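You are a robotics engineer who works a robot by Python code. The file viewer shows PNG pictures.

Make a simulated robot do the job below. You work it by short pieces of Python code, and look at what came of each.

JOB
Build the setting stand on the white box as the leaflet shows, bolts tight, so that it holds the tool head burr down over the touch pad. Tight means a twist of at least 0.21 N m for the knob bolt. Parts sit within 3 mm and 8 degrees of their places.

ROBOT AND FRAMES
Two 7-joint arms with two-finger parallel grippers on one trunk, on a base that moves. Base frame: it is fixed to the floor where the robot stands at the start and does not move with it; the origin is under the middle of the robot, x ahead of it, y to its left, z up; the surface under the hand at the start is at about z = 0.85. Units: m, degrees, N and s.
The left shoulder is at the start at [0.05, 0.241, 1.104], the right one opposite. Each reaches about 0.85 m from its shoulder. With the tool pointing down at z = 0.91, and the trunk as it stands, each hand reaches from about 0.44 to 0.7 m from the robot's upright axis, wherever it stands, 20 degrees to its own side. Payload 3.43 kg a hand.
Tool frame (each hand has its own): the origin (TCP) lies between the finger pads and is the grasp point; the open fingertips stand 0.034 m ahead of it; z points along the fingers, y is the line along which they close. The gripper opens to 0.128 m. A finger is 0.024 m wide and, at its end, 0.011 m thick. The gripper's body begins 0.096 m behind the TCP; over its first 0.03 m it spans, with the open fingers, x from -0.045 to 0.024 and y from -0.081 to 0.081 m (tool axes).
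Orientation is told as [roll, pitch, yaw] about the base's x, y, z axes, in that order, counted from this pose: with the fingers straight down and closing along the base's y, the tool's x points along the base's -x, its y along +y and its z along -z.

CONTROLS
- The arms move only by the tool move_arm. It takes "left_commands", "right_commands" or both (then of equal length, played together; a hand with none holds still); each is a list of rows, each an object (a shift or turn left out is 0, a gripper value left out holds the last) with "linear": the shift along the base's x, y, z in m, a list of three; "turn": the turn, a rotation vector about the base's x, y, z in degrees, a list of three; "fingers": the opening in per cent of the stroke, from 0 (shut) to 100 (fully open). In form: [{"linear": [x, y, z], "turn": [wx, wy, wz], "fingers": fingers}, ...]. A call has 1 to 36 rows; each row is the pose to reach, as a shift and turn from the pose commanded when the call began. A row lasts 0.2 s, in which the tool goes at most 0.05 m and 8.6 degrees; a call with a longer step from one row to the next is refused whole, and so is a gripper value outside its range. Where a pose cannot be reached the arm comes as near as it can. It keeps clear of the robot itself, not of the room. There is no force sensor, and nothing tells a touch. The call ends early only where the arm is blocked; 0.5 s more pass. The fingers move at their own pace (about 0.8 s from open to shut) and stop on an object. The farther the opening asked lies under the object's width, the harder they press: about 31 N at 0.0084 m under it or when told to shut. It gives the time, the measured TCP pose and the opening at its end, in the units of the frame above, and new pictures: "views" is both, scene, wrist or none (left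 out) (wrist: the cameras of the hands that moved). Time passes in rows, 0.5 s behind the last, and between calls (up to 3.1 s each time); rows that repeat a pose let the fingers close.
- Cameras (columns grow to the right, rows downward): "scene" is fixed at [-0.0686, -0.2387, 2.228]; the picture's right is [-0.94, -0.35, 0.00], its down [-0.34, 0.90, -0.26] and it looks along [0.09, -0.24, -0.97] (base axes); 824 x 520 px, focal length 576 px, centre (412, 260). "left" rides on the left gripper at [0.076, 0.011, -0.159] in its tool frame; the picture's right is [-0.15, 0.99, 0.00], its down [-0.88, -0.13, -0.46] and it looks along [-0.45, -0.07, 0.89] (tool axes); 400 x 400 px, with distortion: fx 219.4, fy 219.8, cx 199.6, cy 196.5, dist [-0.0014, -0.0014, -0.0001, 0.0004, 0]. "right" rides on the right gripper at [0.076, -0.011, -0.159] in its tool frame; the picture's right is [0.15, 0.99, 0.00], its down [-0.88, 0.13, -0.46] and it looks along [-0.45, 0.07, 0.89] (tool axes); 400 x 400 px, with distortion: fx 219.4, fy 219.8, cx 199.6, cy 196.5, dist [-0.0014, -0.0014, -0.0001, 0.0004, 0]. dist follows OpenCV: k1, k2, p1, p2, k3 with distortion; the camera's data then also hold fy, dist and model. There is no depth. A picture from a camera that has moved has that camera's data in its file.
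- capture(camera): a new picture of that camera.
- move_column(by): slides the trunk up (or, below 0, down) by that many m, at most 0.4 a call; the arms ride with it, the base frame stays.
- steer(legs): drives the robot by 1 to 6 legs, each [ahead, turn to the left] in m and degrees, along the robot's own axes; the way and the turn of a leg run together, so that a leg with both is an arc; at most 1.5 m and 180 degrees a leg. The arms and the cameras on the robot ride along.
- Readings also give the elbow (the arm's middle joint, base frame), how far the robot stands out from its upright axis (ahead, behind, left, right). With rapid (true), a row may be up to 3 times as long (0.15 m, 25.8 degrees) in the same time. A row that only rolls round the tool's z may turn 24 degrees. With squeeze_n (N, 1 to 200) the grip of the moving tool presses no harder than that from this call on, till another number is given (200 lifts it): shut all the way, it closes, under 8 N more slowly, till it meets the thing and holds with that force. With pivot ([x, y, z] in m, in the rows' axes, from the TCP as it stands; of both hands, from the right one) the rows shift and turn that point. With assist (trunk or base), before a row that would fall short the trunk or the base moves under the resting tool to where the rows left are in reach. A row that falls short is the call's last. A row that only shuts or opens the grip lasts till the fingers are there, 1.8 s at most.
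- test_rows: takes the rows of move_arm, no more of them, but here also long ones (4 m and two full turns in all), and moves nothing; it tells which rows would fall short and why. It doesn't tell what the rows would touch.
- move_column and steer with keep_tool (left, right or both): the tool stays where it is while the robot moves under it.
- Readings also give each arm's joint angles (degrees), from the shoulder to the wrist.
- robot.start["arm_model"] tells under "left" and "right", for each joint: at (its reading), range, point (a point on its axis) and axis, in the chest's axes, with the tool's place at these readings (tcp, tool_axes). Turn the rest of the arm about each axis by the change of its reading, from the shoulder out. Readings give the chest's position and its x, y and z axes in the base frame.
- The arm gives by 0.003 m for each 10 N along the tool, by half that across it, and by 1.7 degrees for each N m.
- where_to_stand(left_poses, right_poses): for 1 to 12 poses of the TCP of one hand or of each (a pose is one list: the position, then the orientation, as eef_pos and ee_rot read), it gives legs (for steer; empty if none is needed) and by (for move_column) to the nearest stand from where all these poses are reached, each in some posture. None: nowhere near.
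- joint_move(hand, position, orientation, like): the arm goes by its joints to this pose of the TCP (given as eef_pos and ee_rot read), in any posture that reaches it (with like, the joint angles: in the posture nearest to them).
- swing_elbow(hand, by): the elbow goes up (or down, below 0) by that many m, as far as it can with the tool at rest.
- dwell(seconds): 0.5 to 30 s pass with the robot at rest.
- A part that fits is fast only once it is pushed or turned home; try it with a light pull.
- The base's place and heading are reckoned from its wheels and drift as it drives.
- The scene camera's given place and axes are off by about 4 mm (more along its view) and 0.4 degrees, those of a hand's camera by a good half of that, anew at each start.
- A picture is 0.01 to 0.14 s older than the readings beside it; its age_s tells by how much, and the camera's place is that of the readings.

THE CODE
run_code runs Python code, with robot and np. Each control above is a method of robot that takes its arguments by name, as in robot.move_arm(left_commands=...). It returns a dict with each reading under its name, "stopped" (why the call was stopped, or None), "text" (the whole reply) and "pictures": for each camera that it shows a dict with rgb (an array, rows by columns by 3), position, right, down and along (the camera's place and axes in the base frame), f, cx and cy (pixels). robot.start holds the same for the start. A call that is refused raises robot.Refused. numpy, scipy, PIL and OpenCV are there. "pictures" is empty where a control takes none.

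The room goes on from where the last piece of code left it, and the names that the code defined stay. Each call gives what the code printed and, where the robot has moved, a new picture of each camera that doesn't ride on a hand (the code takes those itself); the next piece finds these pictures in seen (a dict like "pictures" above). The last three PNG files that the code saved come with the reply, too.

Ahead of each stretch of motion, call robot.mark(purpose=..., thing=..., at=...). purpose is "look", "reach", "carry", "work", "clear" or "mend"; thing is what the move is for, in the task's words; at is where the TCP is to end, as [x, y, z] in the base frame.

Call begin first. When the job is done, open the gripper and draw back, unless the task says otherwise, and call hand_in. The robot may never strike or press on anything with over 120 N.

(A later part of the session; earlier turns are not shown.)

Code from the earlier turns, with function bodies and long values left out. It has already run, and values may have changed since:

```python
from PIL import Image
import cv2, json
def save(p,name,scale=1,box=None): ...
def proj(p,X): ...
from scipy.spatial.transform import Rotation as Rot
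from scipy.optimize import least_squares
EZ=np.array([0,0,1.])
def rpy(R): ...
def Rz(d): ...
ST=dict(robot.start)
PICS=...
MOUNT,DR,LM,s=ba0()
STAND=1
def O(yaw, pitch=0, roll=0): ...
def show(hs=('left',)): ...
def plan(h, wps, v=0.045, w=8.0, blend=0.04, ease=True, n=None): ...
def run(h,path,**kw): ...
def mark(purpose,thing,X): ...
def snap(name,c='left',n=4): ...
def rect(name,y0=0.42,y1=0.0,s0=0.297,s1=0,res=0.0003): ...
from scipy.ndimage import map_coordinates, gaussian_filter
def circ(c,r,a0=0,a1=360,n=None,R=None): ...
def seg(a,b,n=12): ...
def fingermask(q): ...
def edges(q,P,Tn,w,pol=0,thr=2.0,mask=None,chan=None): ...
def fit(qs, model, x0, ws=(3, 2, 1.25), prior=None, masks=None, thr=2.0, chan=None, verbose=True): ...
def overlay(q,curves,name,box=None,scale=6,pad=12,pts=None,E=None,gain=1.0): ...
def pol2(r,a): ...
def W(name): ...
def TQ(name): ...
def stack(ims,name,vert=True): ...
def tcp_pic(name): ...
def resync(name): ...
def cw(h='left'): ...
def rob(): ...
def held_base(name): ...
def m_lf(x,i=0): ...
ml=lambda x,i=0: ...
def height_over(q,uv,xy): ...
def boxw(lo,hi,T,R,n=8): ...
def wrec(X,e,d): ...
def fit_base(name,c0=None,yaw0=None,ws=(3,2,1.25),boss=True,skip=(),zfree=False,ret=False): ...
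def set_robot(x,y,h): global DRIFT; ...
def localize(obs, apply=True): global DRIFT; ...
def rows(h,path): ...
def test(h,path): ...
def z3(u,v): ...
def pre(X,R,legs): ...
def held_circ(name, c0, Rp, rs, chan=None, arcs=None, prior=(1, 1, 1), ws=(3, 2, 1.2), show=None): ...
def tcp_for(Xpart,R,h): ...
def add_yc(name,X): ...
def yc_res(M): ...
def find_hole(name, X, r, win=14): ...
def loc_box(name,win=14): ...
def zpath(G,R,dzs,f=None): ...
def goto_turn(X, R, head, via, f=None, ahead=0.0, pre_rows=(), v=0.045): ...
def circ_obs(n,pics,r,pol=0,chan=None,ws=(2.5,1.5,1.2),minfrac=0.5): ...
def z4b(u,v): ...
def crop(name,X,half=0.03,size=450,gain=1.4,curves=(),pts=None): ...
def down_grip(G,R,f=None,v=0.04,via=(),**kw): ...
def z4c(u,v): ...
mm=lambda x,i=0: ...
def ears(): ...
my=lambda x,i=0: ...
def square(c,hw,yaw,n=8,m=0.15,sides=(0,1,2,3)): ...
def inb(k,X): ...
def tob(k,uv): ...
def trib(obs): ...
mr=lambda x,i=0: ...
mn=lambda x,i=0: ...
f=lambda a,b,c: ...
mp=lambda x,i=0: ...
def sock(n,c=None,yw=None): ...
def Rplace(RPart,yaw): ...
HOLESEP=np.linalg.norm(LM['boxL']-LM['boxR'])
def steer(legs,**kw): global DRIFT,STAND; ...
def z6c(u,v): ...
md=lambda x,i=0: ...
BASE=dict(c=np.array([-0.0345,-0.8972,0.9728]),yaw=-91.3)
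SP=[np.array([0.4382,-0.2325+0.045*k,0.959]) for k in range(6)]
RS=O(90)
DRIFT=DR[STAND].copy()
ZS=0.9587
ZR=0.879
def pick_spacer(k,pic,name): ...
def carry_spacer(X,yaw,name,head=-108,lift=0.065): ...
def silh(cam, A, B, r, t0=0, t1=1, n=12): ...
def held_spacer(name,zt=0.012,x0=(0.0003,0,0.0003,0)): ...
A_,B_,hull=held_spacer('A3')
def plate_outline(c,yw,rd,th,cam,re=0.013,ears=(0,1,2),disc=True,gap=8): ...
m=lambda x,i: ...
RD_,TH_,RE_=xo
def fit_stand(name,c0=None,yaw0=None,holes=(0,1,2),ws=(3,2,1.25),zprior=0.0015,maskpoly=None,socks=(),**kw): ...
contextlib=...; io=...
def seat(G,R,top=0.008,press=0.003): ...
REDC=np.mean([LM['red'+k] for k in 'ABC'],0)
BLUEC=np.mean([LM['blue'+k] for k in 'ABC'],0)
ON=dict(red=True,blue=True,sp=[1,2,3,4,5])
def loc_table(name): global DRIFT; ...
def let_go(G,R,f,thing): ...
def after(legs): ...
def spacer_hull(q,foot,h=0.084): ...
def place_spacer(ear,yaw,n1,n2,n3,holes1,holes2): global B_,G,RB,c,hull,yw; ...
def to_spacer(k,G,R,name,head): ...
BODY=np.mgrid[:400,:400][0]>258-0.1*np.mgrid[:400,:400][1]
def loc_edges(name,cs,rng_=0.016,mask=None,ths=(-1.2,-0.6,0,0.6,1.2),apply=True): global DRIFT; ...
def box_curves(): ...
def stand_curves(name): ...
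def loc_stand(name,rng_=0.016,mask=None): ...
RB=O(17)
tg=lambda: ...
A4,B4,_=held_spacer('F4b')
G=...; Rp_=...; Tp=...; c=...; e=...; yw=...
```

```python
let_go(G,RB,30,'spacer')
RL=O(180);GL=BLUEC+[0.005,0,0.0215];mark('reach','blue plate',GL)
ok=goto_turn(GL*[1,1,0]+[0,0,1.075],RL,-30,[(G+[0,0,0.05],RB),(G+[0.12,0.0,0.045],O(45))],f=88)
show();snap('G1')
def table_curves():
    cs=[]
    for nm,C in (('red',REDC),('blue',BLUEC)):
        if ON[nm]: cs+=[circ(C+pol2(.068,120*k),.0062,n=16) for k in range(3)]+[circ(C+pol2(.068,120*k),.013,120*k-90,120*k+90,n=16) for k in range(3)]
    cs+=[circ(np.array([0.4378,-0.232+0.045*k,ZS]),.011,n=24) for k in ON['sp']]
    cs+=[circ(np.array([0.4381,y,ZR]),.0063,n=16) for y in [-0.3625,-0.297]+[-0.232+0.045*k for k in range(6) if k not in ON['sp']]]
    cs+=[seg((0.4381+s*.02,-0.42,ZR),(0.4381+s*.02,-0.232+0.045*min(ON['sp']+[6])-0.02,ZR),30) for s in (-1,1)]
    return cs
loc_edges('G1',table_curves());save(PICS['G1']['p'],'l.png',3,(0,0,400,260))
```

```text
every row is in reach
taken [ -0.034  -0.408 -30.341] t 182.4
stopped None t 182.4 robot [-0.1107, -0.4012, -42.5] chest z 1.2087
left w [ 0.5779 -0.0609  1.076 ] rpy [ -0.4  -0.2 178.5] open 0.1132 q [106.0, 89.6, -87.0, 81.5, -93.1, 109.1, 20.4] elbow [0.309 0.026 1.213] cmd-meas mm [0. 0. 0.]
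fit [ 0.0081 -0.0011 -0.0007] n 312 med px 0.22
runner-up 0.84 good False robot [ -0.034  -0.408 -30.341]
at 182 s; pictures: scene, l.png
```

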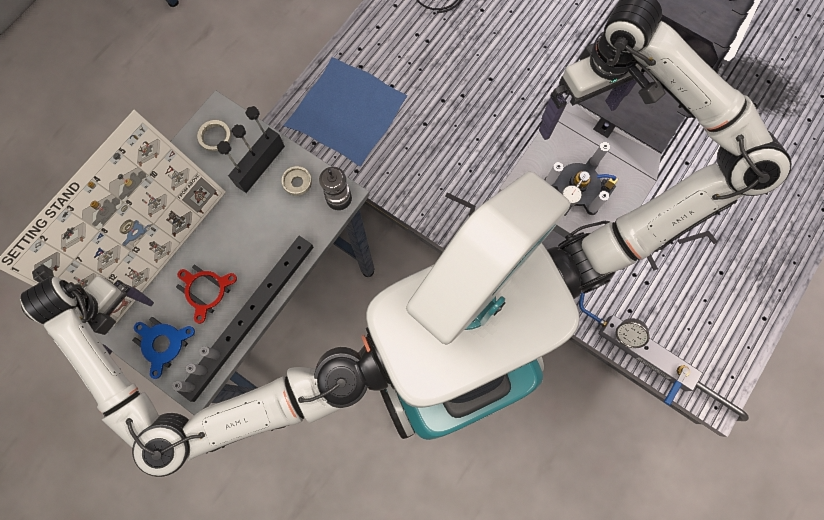

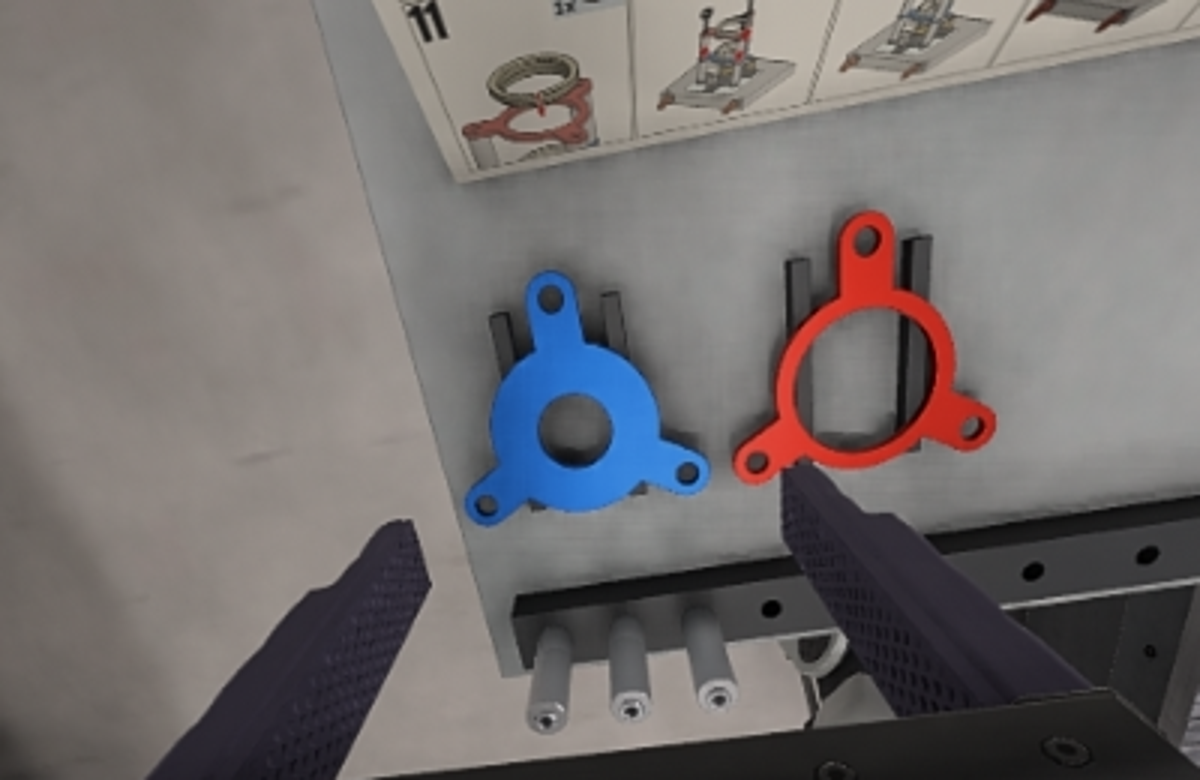

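```python
import inspect
def loc_edges(name,cs,rng_=0.016,mask=None,ths=(-1.2,-0.6,0,0.6,1.2),apply=True):
    global DRIFT
    q=W(name);piv=tcp_pic(name)[0]*[1,1,0];mk=fingermask(q)|BODY
    if mask is not None: mk=mk|(cv2.fillPoly(np.zeros((400,400),np.uint8),[np.int32(mask)],1)>0)
    g=gaussian_filter(q['rgb'].astype(float),(.8,.8,0));gy=np.gradient(g,axis=0);gx=np.gradient(g,axis=1)
    Jxx=(gx*gx).sum(2);Jxy=(gx*gy).sum(2);Jyy=(gy*gy).sum(2)
    for J in (Jxx,Jxy,Jyy): J[mk]=0
    P=np.vstack([c[0] for c in cs]);Tn=np.vstack([c[1] for c in cs]);t=proj(q,P+1e-4*Tn)-proj(q,P);t/=np.linalg.norm(t,axis=1,keepdims=True);nx,ny=t[:,1],-t[:,0];sc=[]
    for th in np.radians(ths):
        Pp=(P-piv)@Rot.from_rotvec([0,0,th]).as_matrix().T+piv
        for dx in np.arange(-rng_,rng_+1e-4,.001):
            for dy in np.arange(-rng_,rng_+1e-4,.001):
                uv=proj(q,Pp+[dx,dy,0]);i=np.clip(uv[:,1].astype(int),0,399);j=np.clip(uv[:,0].astype(int),0,399);ins=(uv>1).all(1)&(uv<399).all(1)
                s=np.sqrt(np.maximum(0,Jxx[i,j]*nx*nx+2*Jxy[i,j]*nx*ny+Jyy[i,j]*ny*ny));sc.append(((np.minimum(s,35)*ins).sum(),dx,dy,th/10))
    sc=np.array(sc);b=sc[sc[:,0].argmax()];far=np.hypot(sc[:,1]-b[1],sc[:,2]-b[2])>0.007;ratio=sc[far,0].max()/b[0]
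    def m(x,i=0):
        R=Rot.from_rotvec([0,0,x[2]*10]).as_matrix();return [((c[0]-piv)@R.T+piv+[x[0],x[1],0],c[1]@R.T) for c in cs]
    x=fit(q,m,b[1:],ws=(2,1.2),masks=[mk],thr=4);good=ratio<0.8 and fit.res<0.35
    if good and apply:
        R=Rot.from_rotvec([0,0,-x[2]*10]).as_matrix();d=R@(np.array([DRIFT[0],DRIFT[1],0])-piv-[x[0],x[1],0])+piv
        DRIFT=np.array([d[0],d[1],DRIFT[2]-x[2]*10]);DR[STAND]=DRIFT.copy()
    print('runner-up',ratio.round(2),'good',good,'robot',rob().round(3));return good
loc_edges('G1',table_curves())
def inner(c,r,th,cam,n=None):
    P,Tn=circ(c,r,n=n);N=-np.stack([Tn[:,1],-Tn[:,0],0*Tn[:,0]],1);f=((cam-P)*N).sum(1)>0
    return P-np.outer(f,[0,0,th]),Tn
def plate_sil(c,yw,cam,rd,ri,th,rh,re=0.0129):
    return plate_outline(c,yw,rd,th,cam,re)+[inner(c,ri,th,cam,60)]+[inner(c+pol2(.068,yw+120*k),rh,th,cam,24) for k in range(3)]
PL={}
for nm,C,ch,r0 in [('blue',BLUEC,(-1,0,1),(0.047,0.02)),('red',REDC,(1,-1,0),(0.047,0.038))]:
    ks=['G1','D1']+(['E1'] if nm=='red' else [])
    m=lambda x,i:plate_sil(np.array([x[4+3*i],x[5+3*i],0.8705]),x[6+3*i]*1000,W(ks[i])['position'],*x[:4])
    x=fit([W(k) for k in ks],m,[*r0,0.008,0.0064]+[C[0],C[1],0]*len(ks),chan=ch,thr=8,ws=(4,2,1.2),masks=[fingermask(W(k)) if nm=='red' else None for k in ks]);PL[nm]=x[:4]
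    if nm=='blue': XB=x;a=overlay(W('G1'),m(x,0),None,scale=7,pad=6)
    else: b=overlay(W('G1'),m(x,0),None,scale=7,pad=6)
stack([a,b],'o.png',vert=False)
Image.fromarray(rect('G1',y0=0.42,y1=0.25,res=0.00013,s0=0.095,s1=0.0)).save('leaf.png')
```

```text
fit [ 0.0081 -0.0011 -0.0007] n 312 med px 0.22
runner-up 0.63 good True robot [ -0.04   -0.411 -29.964]
fit [ 0.0467  0.0204  0.0013  0.0061  0.5626 -0.0422  0.0001  0.5624 -0.0418  0.0001] n 717 med px 0.1
fit [ 0.0467  0.0374  0.001   0.0061  0.5628 -0.1991  0.      0.5627 -0.1987  0.0001  0.5628 -0.1989  0.0001] n 1079 med px 0.08
at 182 s; pictures: o.png, leaf.png
```

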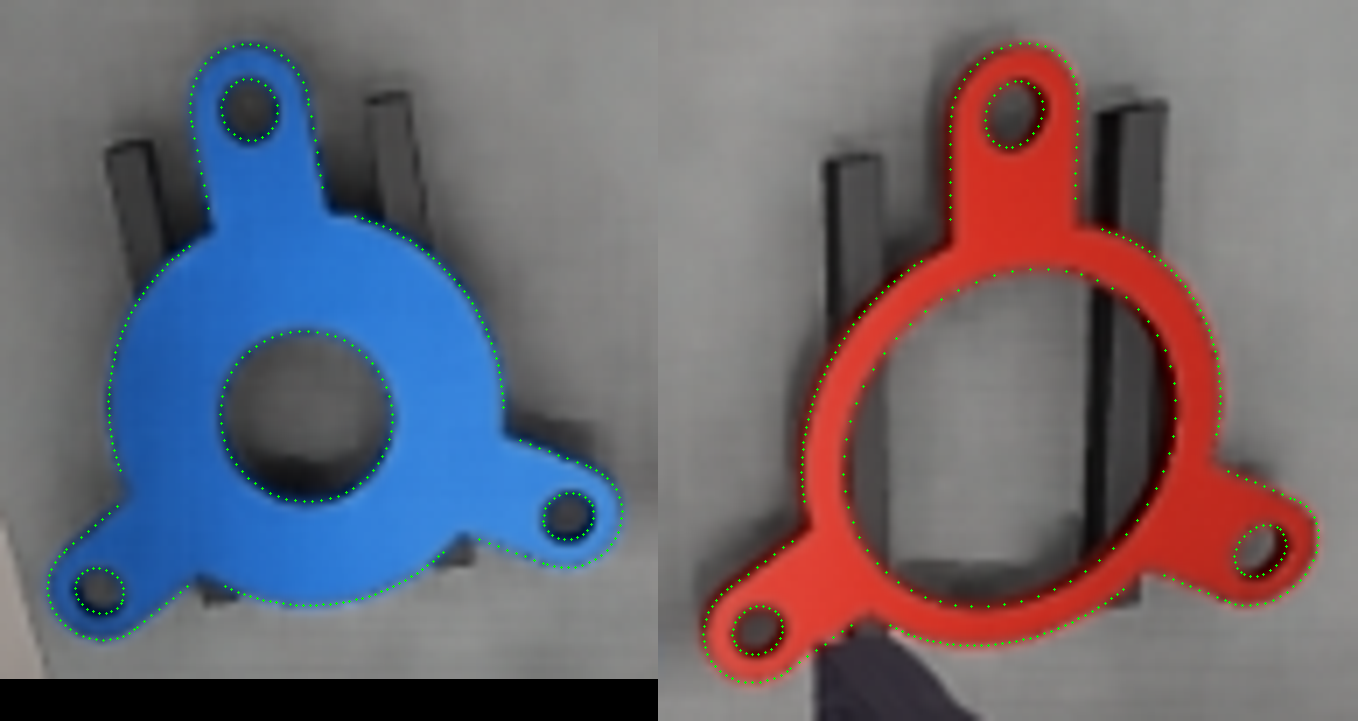

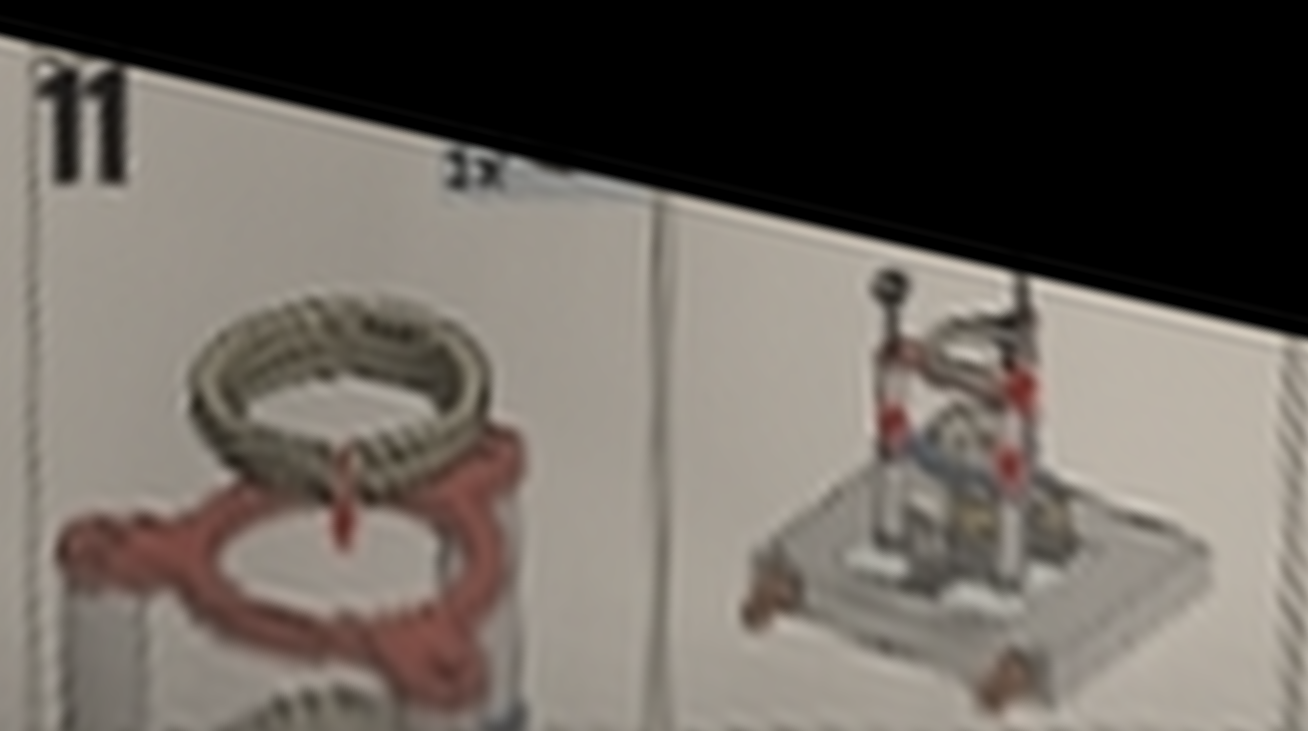

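```python
def plate_top(c,yw,nm,R=np.eye(3)):
    rd,ri=PL[nm][:2];cs=plate_outline(np.zeros(3),yw,rd,0,np.zeros(3),0.0129)+[circ(np.zeros(3),ri,n=60)]+[circ(pol2(.068,yw+120*k),.0061,n=24) for k in range(3)]
    return [(P@R.T+c,Tn@R.T) for P,Tn in cs]
CH=dict(blue=(-1,0,1),red=(1,-1,0))
def fmask2(t,w):
    # fingers by geometry (works against blue too)
    m=np.zeros((400,400),np.uint8)
    for s in (-1,1):
        for z0,z1,th in [(0.035,0.005,0.013),(0.008,-0.09,0.024)]:
            pts=[(x,s*y,z) for x in (-.0135,.0135) for y in (w/2-.001,w/2+th) for z in (z0,z1)]
            cv2.fillConvexPoly(m,np.int32(cv2.convexHull(np.float32(proj(t,pts)))[:,0]),1)
    return (cv2.dilate(m,np.ones((3,3),np.uint8))>0)|BODY
def held_plate(name,nm,RP0,x0):
    t=TQ(name)
    def m(x,i=0): return plate_top(x[:3],0,nm,Rot.from_rotvec(np.array(x[3:])*10).as_matrix()@RP0)
    x=fit(t,m,list(x0)+[0,0,0],chan=CH[nm],thr=8,masks=[fmask2(t,PICS[name]['width'])]);held_plate.curves=m(x)
    print(name,'in tool mm',x[:3]*1e3,'deg',np.degrees(x[3:]*10));return x[:3],Rot.from_rotvec(np.array(x[3:])*10).as_matrix()@RP0
xb=fit(W('G1'),lambda x,i:plate_top(np.array([x[0],x[1],0.8705]),x[2]*1000,'blue'),[0.5626,-0.0422,0],chan=CH['blue'],thr=8)
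resync('G1');GL=np.array([xb[0]+0.005,xb[1],0.8925])
down_grip(GL,RL,via=[(GL+[0,0,0.08],RL)]);show();snap('G2');Tp,Rp_=tcp_pic('G2');print((Tp-GL)*1e3,rpy(Rp_))
HBL,RBL=held_plate('G2','blue',Rp_.T,[0.005,0,0.022]);overlay(TQ('G2'),held_plate.curves,'o.png',scale=5,pad=12,gain=1.2)
```

```text
fit [ 0.5627 -0.0422  0.0001] n 360 med px 0.08
every row is in reach
stopped None t 185.3 robot [-0.1107, -0.4012, -42.5] chest z 1.2087
left w [ 0.5651 -0.043   0.8914] rpy [   0.    0. -180.] open 0.0936 q [86.4, 92.6, -101.4, 82.1, -87.7, 75.2, 19.2] elbow [0.284 0.036 1.204] cmd-meas mm [2.6 0.7 1.1]
[-0.7826 -0.0264 -0.4643] [  0.0133  -0.0288 179.9919]
fit [ 0.0037 -0.0004  0.023   0.0059 -0.0031  0.0007] n 30 med px 0.18
G2 in tool mm [ 3.6538 -0.3939 22.9564] deg [ 3.3974 -1.756   0.4245]
at 185 s; pictures: scene, o.png
```

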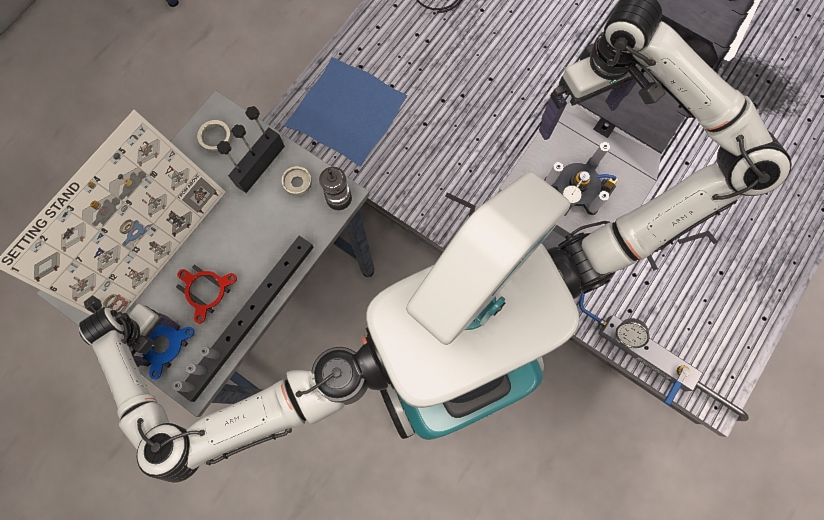

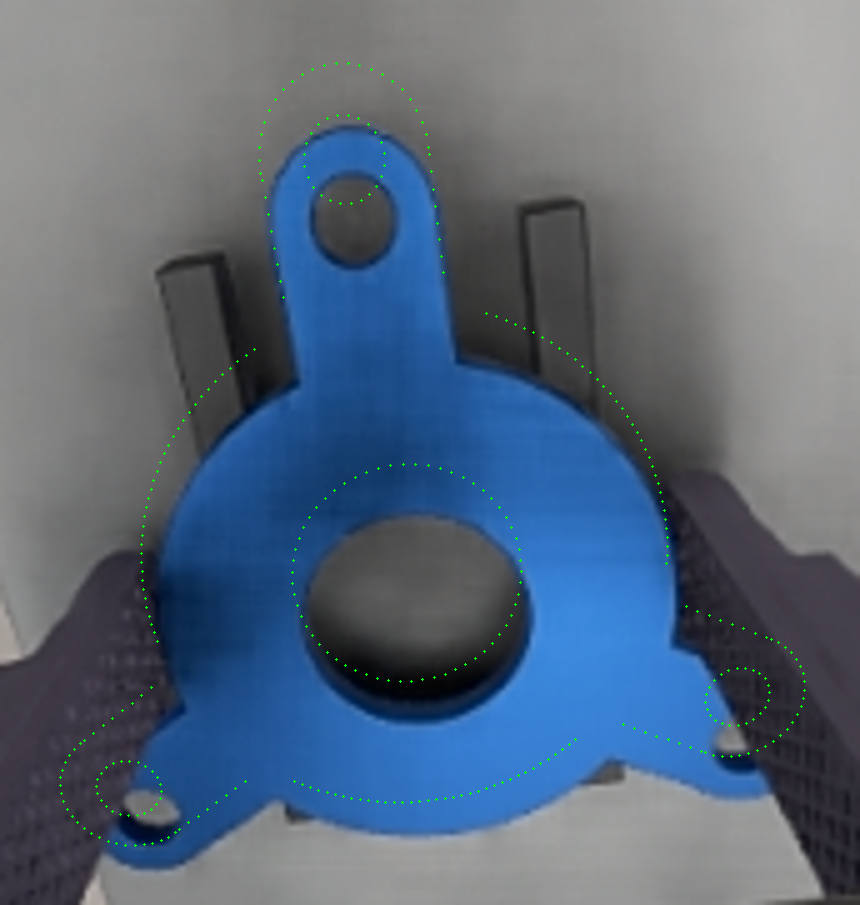

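```python
HBL,RBL=held_plate('G2','blue',Rp_.T,[-0.005,0,0.022]);a=overlay(TQ('G2'),held_plate.curves,None,scale=4,pad=12,gain=1.2)
assert fit.res<0.2
PY=BASE['yaw'];RB=Rplace(RBL,PY);print(rpy(RB))
ZB=0.080+0.008
P0,R_=cw();mark('carry','blue plate',tcp_for(BASE['c']+[0,0,ZB],RB,HBL))
H=tcp_for(BASE['c']+[0,0,ZB+0.05],RB,HBL)
ok=goto_turn(H,RB,-108,[(P0+[0,0,0.14],R_),(P0+[-0.03,-0.15,0.225],None)],v=0.042);show();snap('G3')
HBL3,RBL3=held_plate('G3','blue',RBL,HBL)
stack([a,overlay(W('G3'),[],None,box=(0,0,400,260),scale=2.5)],'o.png',vert=False)
```

```text
fit [-0.005   0.      0.0223 -0.0002 -0.001   0.    ] n 246 med px 0.18
G2 in tool mm [-4.9827  0.0121 22.307 ] deg [-0.1331 -0.5979  0.0053]
[-0.1197  0.5692 88.6966]
every row is in reach
taken [  -0.038   -0.414 -107.674] t 192.9
stopped None t 192.9 robot [-0.1102, -0.4051, -117.8] chest z 1.2067
left w [-0.0209 -0.9036  1.1327] rpy [ 0.2  0.8 89.6] open 0.0936 q [109.7, 36.5, -87.3, 94.5, -73.5, 102.6, 77.5] elbow [ 0.261 -0.823  1.296] cmd-meas mm [0. 0. 0.]
fit [-0.005   0.      0.0224  0.0003 -0.0004  0.0001] n 245 med px 0.14
G3 in tool mm [-4.9997  0.0351 22.3655] deg [ 0.1505 -0.2305  0.0656]
at 193 s; pictures: scene, o.png
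```

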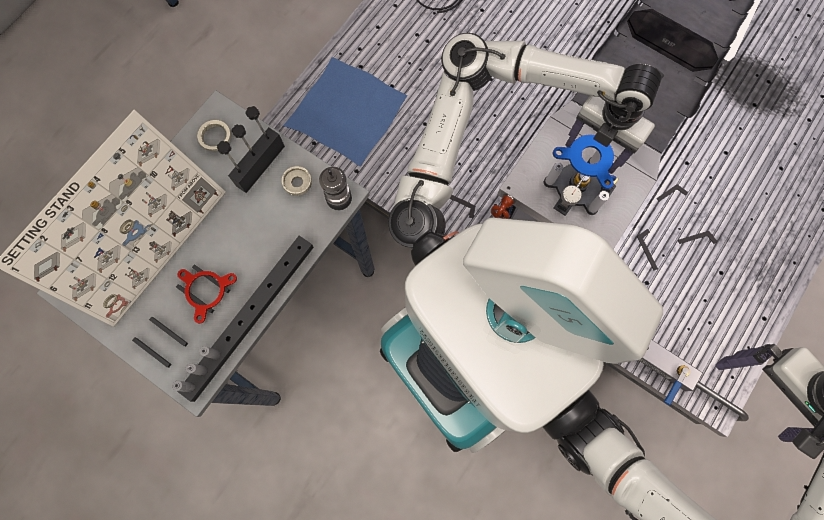

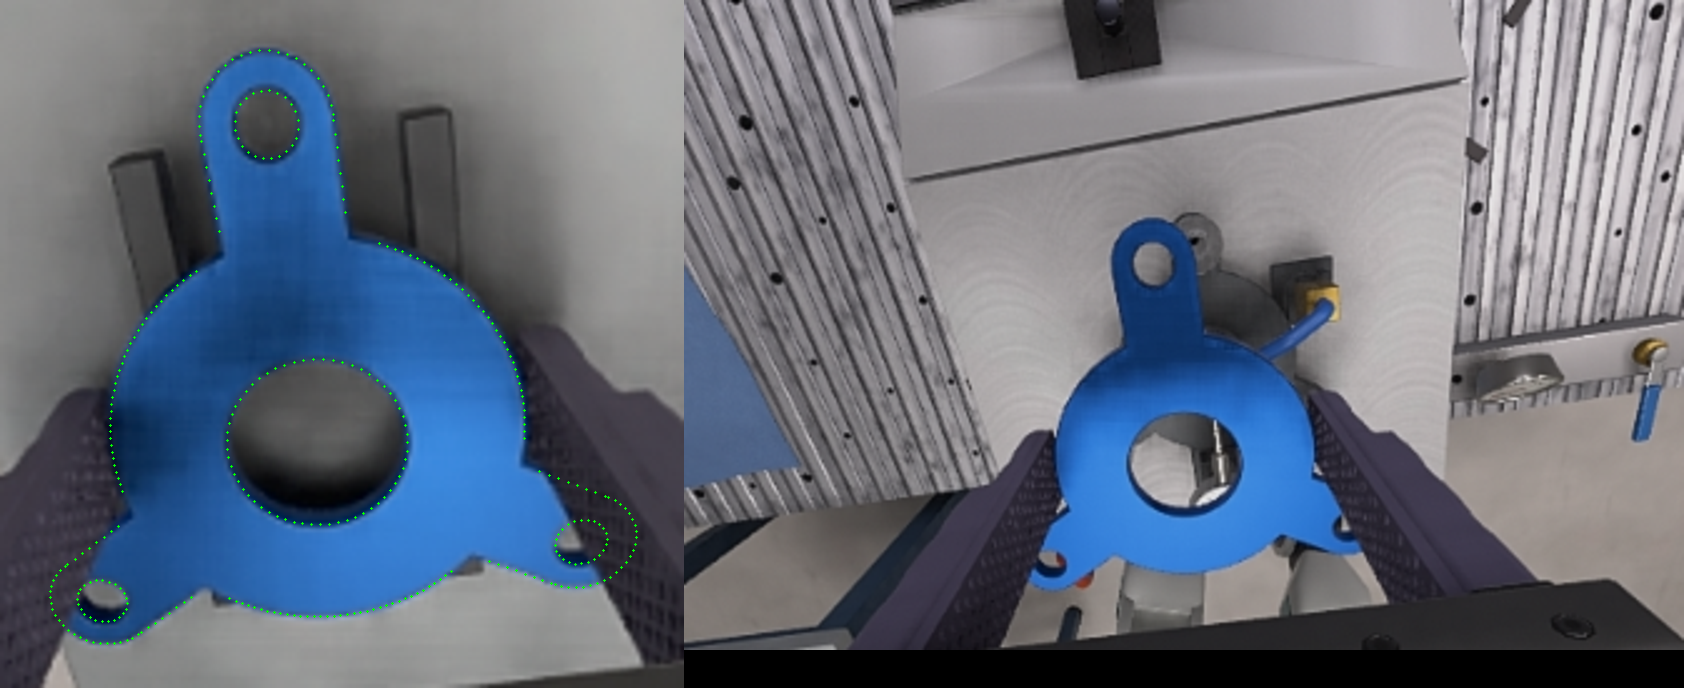

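```python
def groove(c,yw,d,ang,w,xr=(-.13,.13)):
    # in the base's frame: groove at distance d along the far ear, turned by ang
    R=Rz(yw+ang);o=c+Rz(yw)@[d,0,-0.0134]
    return [seg(o+R@[w,xr[0],0],o+R@[w,xr[1],0],60)+(1,),seg(o+R@[-w,xr[0],0],o+R@[-w,xr[1],0],60)+(-1,)]
GV=[]
for k,hs,hl in [('Y3',(0,1),None),('P5',(0,2),None),('D3',(0,1,2),None),('E3',(0,1),hull),('E5',(1,),hull),('F3',(1,),hull),('F5',(),hull)]:
    with contextlib.redirect_stdout(io.StringIO()):
        cc,yy=fit_stand(k,holes=hs,maskpoly=hl)
        x=fit(W(k),lambda x,i:groove(cc,yy,x[0],x[1]*1000,x[2]),[0.116,0.0011,0.001],masks=[fingermask(W(k))|BODY],thr=8)
    print(k,x[0],x[1]*1000,x[2],fit.res,yy);GV.append(x)
GV=np.median(GV,0)
# spacer tops seen from above in F5/F4b
for k in ['F4b','F5']:
    with contextlib.redirect_stdout(io.StringIO()): cc,yy=fit_stand(k,holes=(),maskpoly=hull)
    for j in (0,2):
        X=cc+pol2(.068,yy+120*j)+[0,0,.08]
        x=fit(W(k),lambda x,i:[circ(X+[x[0],x[1],0],x[2],n=50),circ(X+[x[0],x[1],x[5]],x[3],n=30)+(1,),circ(X+[x[0],x[1],0],x[4],n=30)],[0,0,.011,.0035,.006,.0035],ws=(2,1.2),verbose=False,prior=[1,1,1,1,1,.001]);print(k,j,x*1e3)
```

```text
Y3 0.11805128416666627 0.8616457883919323 0.0013283523558076725 0.08364062668672388 -90.948943702623
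P5 0.11793050265241514 0.8324947152481533 0.001364261819682882 0.030799966141456775 -91.12754480111586
D3 0.11793591736982678 0.7884823309908796 0.00136940235654893 0.03990666586122109 -91.54259624196435
E3 0.11794614524992077 0.8260238407297756 0.0013984969334225118 0.11025585182157448 -91.20056591826028
E5 0.11824782913685514 0.8012295826926018 0.0013203715833408633 0.1335874053184719 -91.11461776898298
F3 0.11786846158713603 0.8153142440733514 0.0013906755066303003 0.11393662623380452 -91.31817227039845
F5 0.11784929910462978 0.8104629856273916 0.0013918352622350665 0.10730993750683379 -91.26625315311061
F4b 0 [-0.3275  0.2744 10.4831  3.6567  5.669   3.7014]
F4b 2 [ 0.0861 -0.2456 10.7819  3.582   5.321   1.0853]
F5 0 [-0.2114  0.2941 10.5118  3.6826  5.7522  3.6143]
F5 2 [ 0.6306 -0.3299 10.468   3.761   5.9758  3.9717]
at 193 s; pictures: none, as the robot has not moved
```

```python
def plate_mask(name,nm,h,Rh,shrink=0):
    t=TQ(name);m=np.zeros((400,400),np.uint8);rd,ri=PL[nm][:2]
    def poly(P,v): cv2.fillPoly(m,[np.int32(np.round((proj(t,P@Rh.T+h)-.5)*16))],v,shift=4)
    for dz in (0,-0.008):
        z=np.array([0,0,dz]);poly(circ(z,rd+.001,n=60)[0],1)
        for k in range(3):
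            poly(circ(z+pol2(.068,120*k),.014,n=30)[0],1);poly(np.array([[0,-.014,dz],[.068,-.014,dz],[.068,.014,dz],[0,.014,dz]])@Rz(120*k).T,1)
    a=m.copy()
    for c0,r in [(np.zeros(3),ri-.001),(pol2(.068,0),.0055)]:
        hs=[]
        for dz in (0,-0.008): m[:]=0;poly(circ(c0+[0,0,dz],r,n=40)[0],1);hs.append(m>0)
        a[hs[0]&hs[1]]=0
    return (a>0)|fmask2(t,PICS[name]['width'])
def fit_top(name,mask,c0,y0,ztop,outer=True,ws=(2,1.2),zs=None,more=None):
    q=W(name)
    def m(x,i=0):
        c=np.array(x[:3]);yw=x[3]*1000;X=c+pol2(.068,yw)+[x[4],x[5],ztop]
        cs=groove(c,yw,GV[0],GV[1]*1000,GV[2])+[circ(X+[0,0,.0037],.0036,n=30)+(1,),circ(X,.0058,n=30)]+([circ(X,.0107,n=50)] if outer else [])
        return cs+(more(c,yw) if more else [])
    x=fit(q,m,[*c0,y0/1000,0,0],ws=ws,masks=[mask],prior=[1,1,zs or .001,1,1e-5,1e-5],thr=3);fit_top.curves=m(x);return x[:3],x[3]*1000
mk=plate_mask('G3','blue',HBL3,RBL3)
cs=groove(BASE['c'],BASE['yaw'],GV[0],GV[1]*1000,GV[2])+[circ(ears()[0]+[0,0,.08],.0107,n=50),circ(ears()[0]+[0,0,.0837],.0036,n=20)]+square(sock('noz')+[0,0,.03],.008,BASE['yaw'])+plate_outline(BASE['c'],BASE['yaw'],RD_,TH_,W('G3')['position'],RE_)
loc_edges('G3',cs,mask=cv2.convexHull(np.float32(proj(TQ('G3'),circ(HBL3,.05)[0])))[:,0])
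c,yw=fit_top('G3',mk,BASE['c'],BASE['yaw'],0.08)
overlay(W('G3'),fit_top.curves+square(sock('noz',c,yw)+[0,0,.03],.008,yw),'o.png',box=(80,20,330,160),scale=5,gain=1.3)
```

```text
fit [ 0.0001 -0.0029  0.0007] n 282 med px 0.18
runner-up 0.82 good False robot [  -0.038   -0.414 -107.674]
fit [-0.0343 -0.898   0.9908 -0.0909  0.      0.    ] n 108 med px 0.14
at 193 s; pictures: o.png
```

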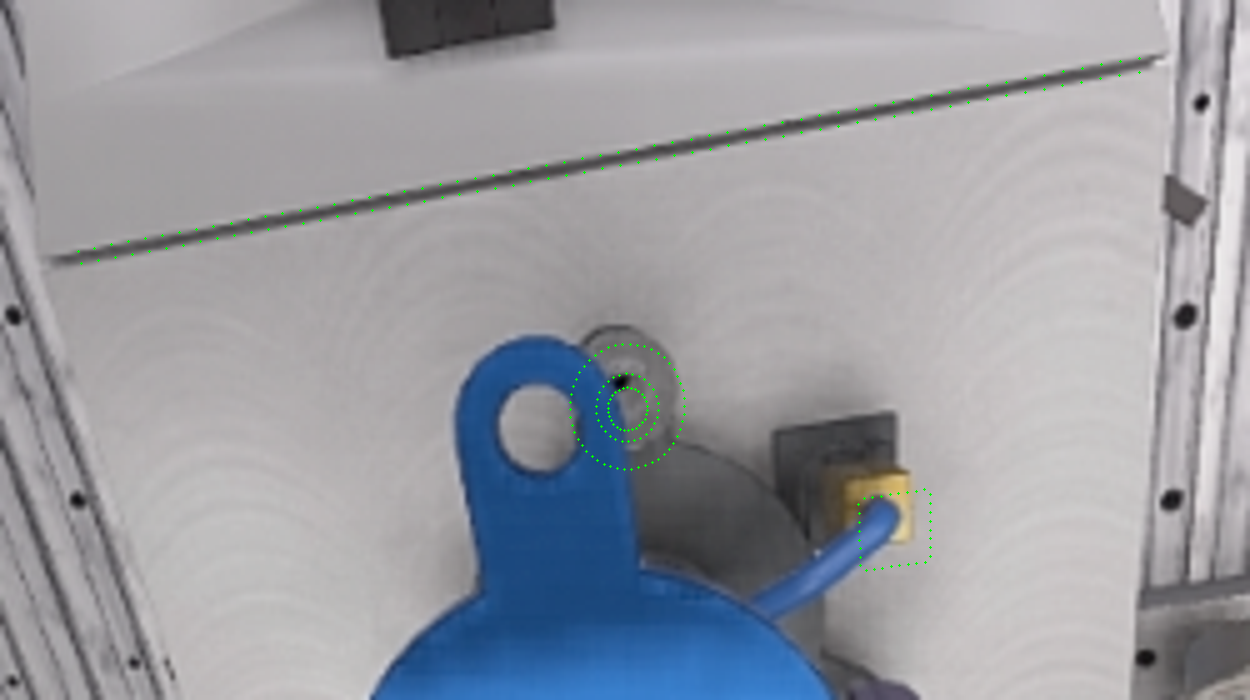

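```python
def fit(qs,model,x0,ws=(3,2,1.25),prior=None,masks=None,thr=2.0,chan=None,verbose=True):
    x=np.array(x0,float);x0=x.copy()
    if isinstance(qs,dict): qs=[qs]
    for w in ws:
        E=[[edges(q,c[0],c[1],w,pol=(-c[2] if len(c)>2 else 0),thr=thr,mask=None if masks is None else masks[i],chan=chan) for c in model(x,i)] for i,q in enumerate(qs)]
        def raw(x): return np.concatenate([(((proj(q,c[0])-e)*nr).sum(1))[ok] for i,q in enumerate(qs) for c,(e,nr,ok) in zip(model(x,i),E[i])])
        sc=0.3 if w<1.6 else 0.6
        def f(x):
            r=raw(x);r=np.sign(r)*sc*np.sqrt(np.log1p((r/sc)**2))
            return r if prior is None else np.r_[r,0.4*(x-x0)/np.array(prior)]
        x=least_squares(f,x,x_scale=1e-3).x
    r=raw(x);fit.E=E;fit.res=np.median(abs(r));fit.n=len(r)
    if verbose: print('fit',x,'n',len(r),'med px',fit.res.round(2))
    return x
def more(c,yw): return square(sock('noz',c,yw)+[0,0,.03],.008,yw)+[s+(1,) for s in plate_outline(c,yw,RD_,TH_,W(CUR)['position'],RE_)]
CUR='G3';c,yw=fit_top('G3',mk,BASE['c']+[0,-0.003,0],BASE['yaw']+0.4,0.08,zs=0.0005,more=more)
overlay(W('G3'),fit_top.curves,'o.png',box=(140,40,300,200),scale=7,gain=1.3)
```

```text
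fit [-0.0346 -0.9001  0.9732 -0.0909 -0.     -0.    ] n 291 med px 0.18
at 193 s; pictures: o.png
```

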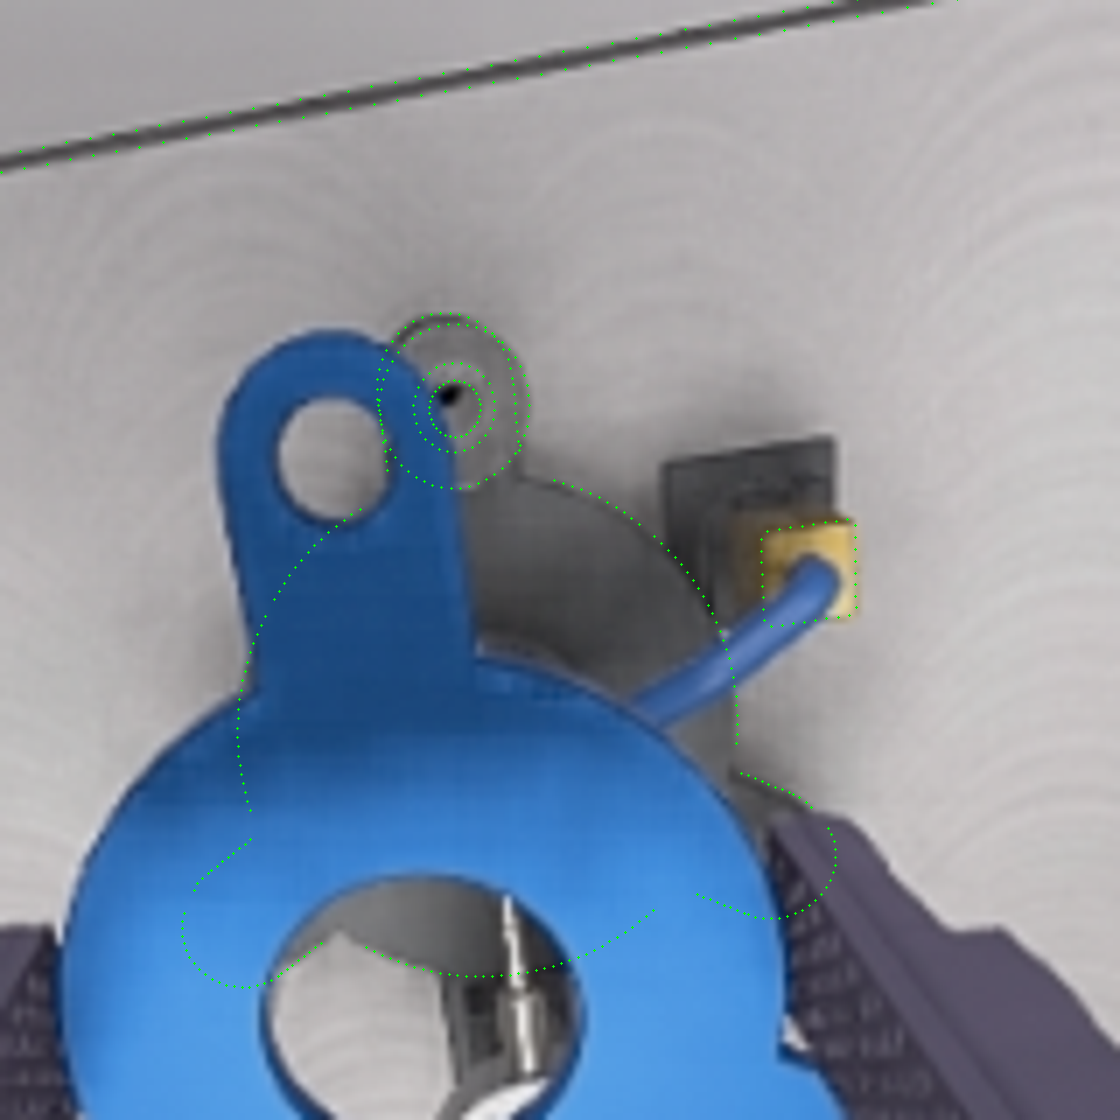

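```python
def set_frame(c,yw):
    # shift the drift so that the stand lies at its stored pose
    global DRIFT
    R=Rz(BASE['yaw']-yw);d=R@(np.array([DRIFT[0],DRIFT[1],0])-c*[1,1,0])+BASE['c']*[1,1,0];DRIFT=np.array([d[0],d[1],DRIFT[2]+np.radians(BASE['yaw']-yw)]);DR[STAND]=DRIFT.copy()
    return np.array([BASE['c'][0],BASE['c'][1],c[2]]),BASE['yaw']
c,yw=set_frame(c,yw);resync('G3')
RBLu=Rot.from_rotvec(np.radians([0,-0.4,0.07])).as_matrix()@tcp_pic('G2')[1].T
RBLu=Rot.from_rotvec(np.radians([0,-0.4,0])).as_matrix()@Rot.from_euler('z',np.degrees(np.arctan2(RBL3[1,0],RBL3[0,0])),degrees=True).as_matrix()@np.diag([1.,-1,-1]);print(RBLu,RBL3)
RB=Rplace(RBLu,yw);G=tcp_for(c+[0,0,ZB],RB,HBL3)
run('left',plan('left',[(G+[0,0,0.03],RB),(G+[0,0,0.008],RB)],v=0.016,blend=0.01));snap('G4')
HBL4,RBL4=held_plate('G4','blue',RBL3,HBL3);mk=plate_mask('G4','blue',HBL4,RBL4)
CUR='G4';c,yw=fit_top('G4',mk,c,yw,0.08,outer=False,zs=0.0007,more=more)
def plate_err(name,h,Rh,zt):
    Tp,Rp_=tcp_pic(name)
    for k in range(3): print('ear',k,'hole - spacer mm',((Tp+Rp_@(h+Rh@pol2(.068,120*k))-c-pol2(.068,yw+120*k)-[0,0,zt])*1e3).round(2))
plate_err('G4',HBL4,RBLu,ZB)
overlay(W('G4'),fit_top.curves,'o.png',box=(140,30,300,200),scale=7,gain=1.3)
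```

```text
[[ 1.      0.0011  0.007 ]
 [ 0.0011 -1.      0.    ]
 [ 0.007   0.     -1.    ]] [[ 0.9999  0.0011  0.014 ]
 [ 0.0011 -1.      0.0006]
 [ 0.014  -0.0005 -0.9999]]
fit [-0.005   0.      0.0223  0.0001 -0.0001 -0.    ] n 246 med px 0.14
G4 in tool mm [-4.9626  0.013  22.3404] deg [ 0.04   -0.0435 -0.024 ]
fit [-0.0358 -0.8969  0.9728 -0.0912 -0.      0.    ] n 222 med px 0.15
ear 0 hole - spacer mm [-0.37 -0.    7.44]
ear 1 hole - spacer mm [-0.18 -0.12  6.7 ]
ear 2 hole - spacer mm [-0.18  0.1   6.9 ]
at 194 s; pictures: scene, o.png
```

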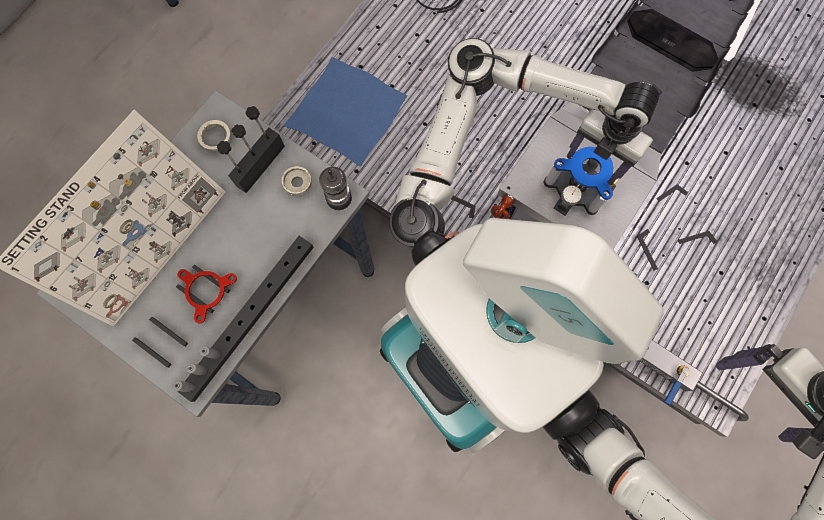

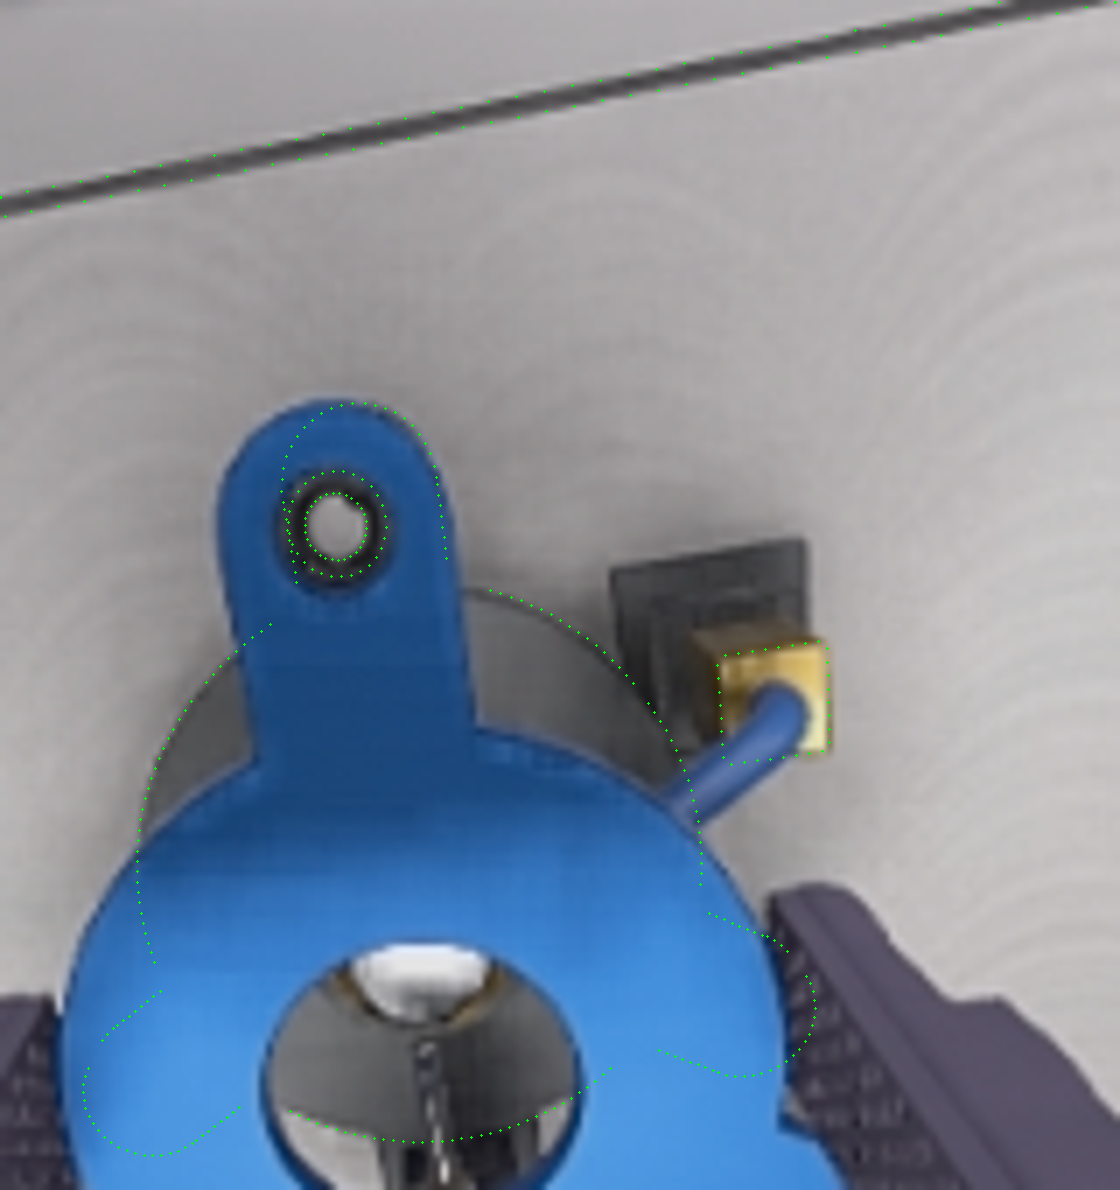

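```python
resync('G4');RB=Rplace(RBLu,yw);G=tcp_for(c+[0,0,ZB],RB,HBL4);mark('work','blue plate',G)
seat(G,RB,0.0065,0.003);show();snap('G5')
HBL5,RBL5=held_plate('G5','blue',RBL4,HBL4);mk=plate_mask('G5','blue',HBL5,RBL5)
CUR='G5';c,yw=fit_top('G5',mk,c,yw,0.08,outer=False,zs=0.0007,more=more);plate_err('G5',HBL5,RBLu,ZB);print('cmd-tcp',(cw()[0]-tcp_pic('G5')[0])*1e3)
overlay(W('G5'),[],'o.png',box=(100,50,310,230),scale=5,gain=1.3)
```

```text
stopped None t 195.3 robot [-0.1102, -0.4051, -117.8] chest z 1.2067
left w [-0.0356 -0.9013  1.0806] rpy [ 0.   0.  88.9] open 0.0936 q [104.5, 35.5, -89.5, 96.0, -77.3, 97.5, 78.3] elbow [ 0.252 -0.832  1.271] cmd-meas mm [-0.3 -0.5 -0.5]
fit [-0.0049  0.      0.0223  0.     -0.0001  0.    ] n 246 med px 0.13
G5 in tool mm [-4.9369  0.0225 22.3056] deg [ 0.0052 -0.0357  0.0031]
fit [-0.0345 -0.8968  0.9735 -0.0911 -0.     -0.    ] n 225 med px 0.16
ear 0 hole - spacer mm [ 0.16  0.05 -3.05]
ear 1 hole - spacer mm [ 0.29 -0.03 -2.46]
ear 2 hole - spacer mm [ 0.29  0.13 -2.56]
cmd-tcp [-1.5182 -0.0949 -0.9306]
at 195 s; pictures: scene, o.png
```

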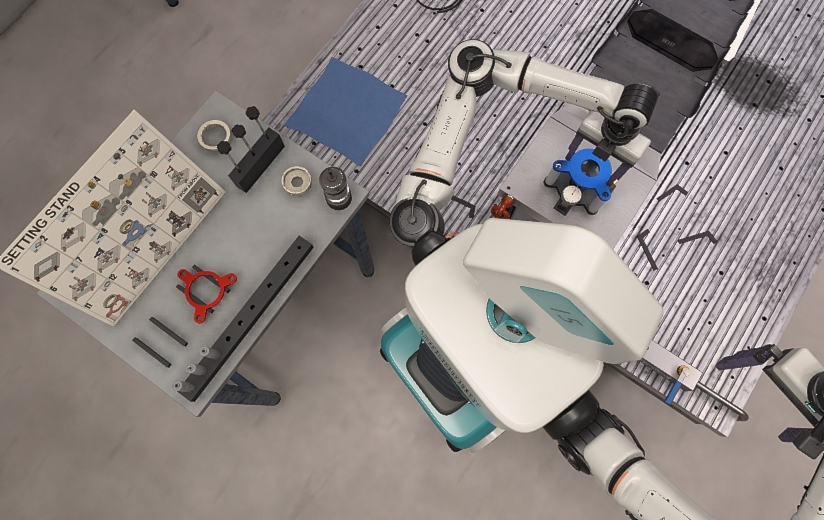

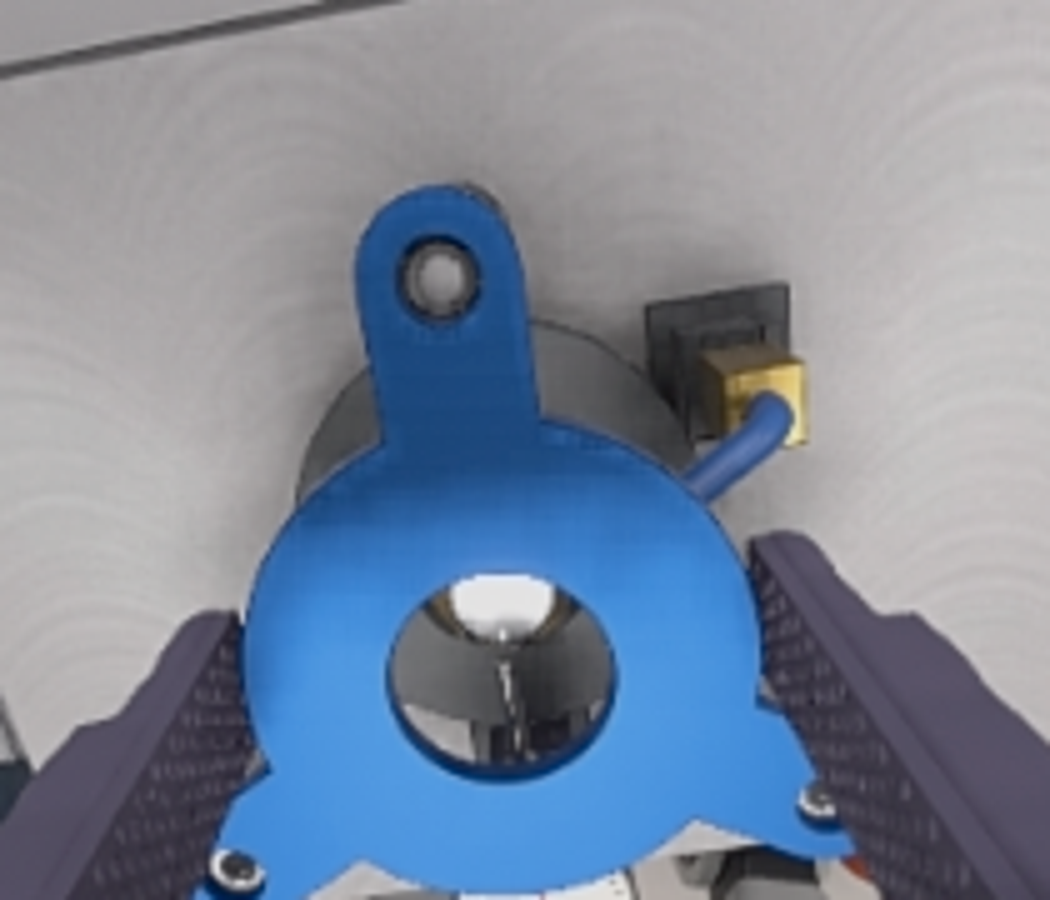

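```python
run('left',zpath(G,RB,[-0.005,-0.0065]));show();snap('G6')
HBL5,RBL5=held_plate('G6','blue',RBL4,HBL4)
CUR='G6';c,yw=fit_top('G6',mk,c,yw,0.08,outer=False,zs=0.0015,more=more);plate_err('G6',HBL5,RBLu,ZB);print('cmd-tcp',(cw()[0]-tcp_pic('G6')[0])*1e3)
t=TQ('G6');x=fit(t,lambda x,i:[circ(HBL5+RBLu[:,2]*x[0],0.0205,130,230,R=RBLu)],[-0.007],chan=(0.3,0.3,0.4),ws=(1.2,1.2),thr=4)
print(np.abs(PICS['G6']['p']['rgb'].astype(int)-PICS['G5']['p']['rgb']).mean())
overlay(t,[circ(HBL5+RBLu[:,2]*x[0],0.0205,130,230,R=RBLu)],'o.png',box=(130,150,280,235),scale=9,gain=1.5)
```

```text
stopped None t 195.9 robot [-0.1102, -0.4051, -117.8] chest z 1.2069
left w [-0.0357 -0.9012  1.0806] rpy [-0.   0.1 88.9] open 0.0936 q [104.4, 35.5, -89.5, 95.9, -77.4, 97.5, 78.3] elbow [ 0.252 -0.832  1.271] cmd-meas mm [-0.2 -0.6 -4. ]
fit [-0.0049  0.      0.0223 -0.0001 -0.0002 -0.    ] n 246 med px 0.15
G6 in tool mm [-4.935   0.022  22.3185] deg [-0.0367 -0.1104 -0.0051]
fit [-0.0344 -0.8967  0.9734 -0.0911 -0.     -0.    ] n 225 med px 0.15
ear 0 hole - spacer mm [-0.1   0.06 -2.87]
ear 1 hole - spacer mm [ 0.01 -0.01 -2.34]
ear 2 hole - spacer mm [ 0.02  0.12 -2.46]
cmd-tcp [-1.3977 -0.1823 -4.4873]
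fit [-0.0068] n 24 med px 0.27
3.6477291666666667
at 196 s; pictures: scene, o.png
```

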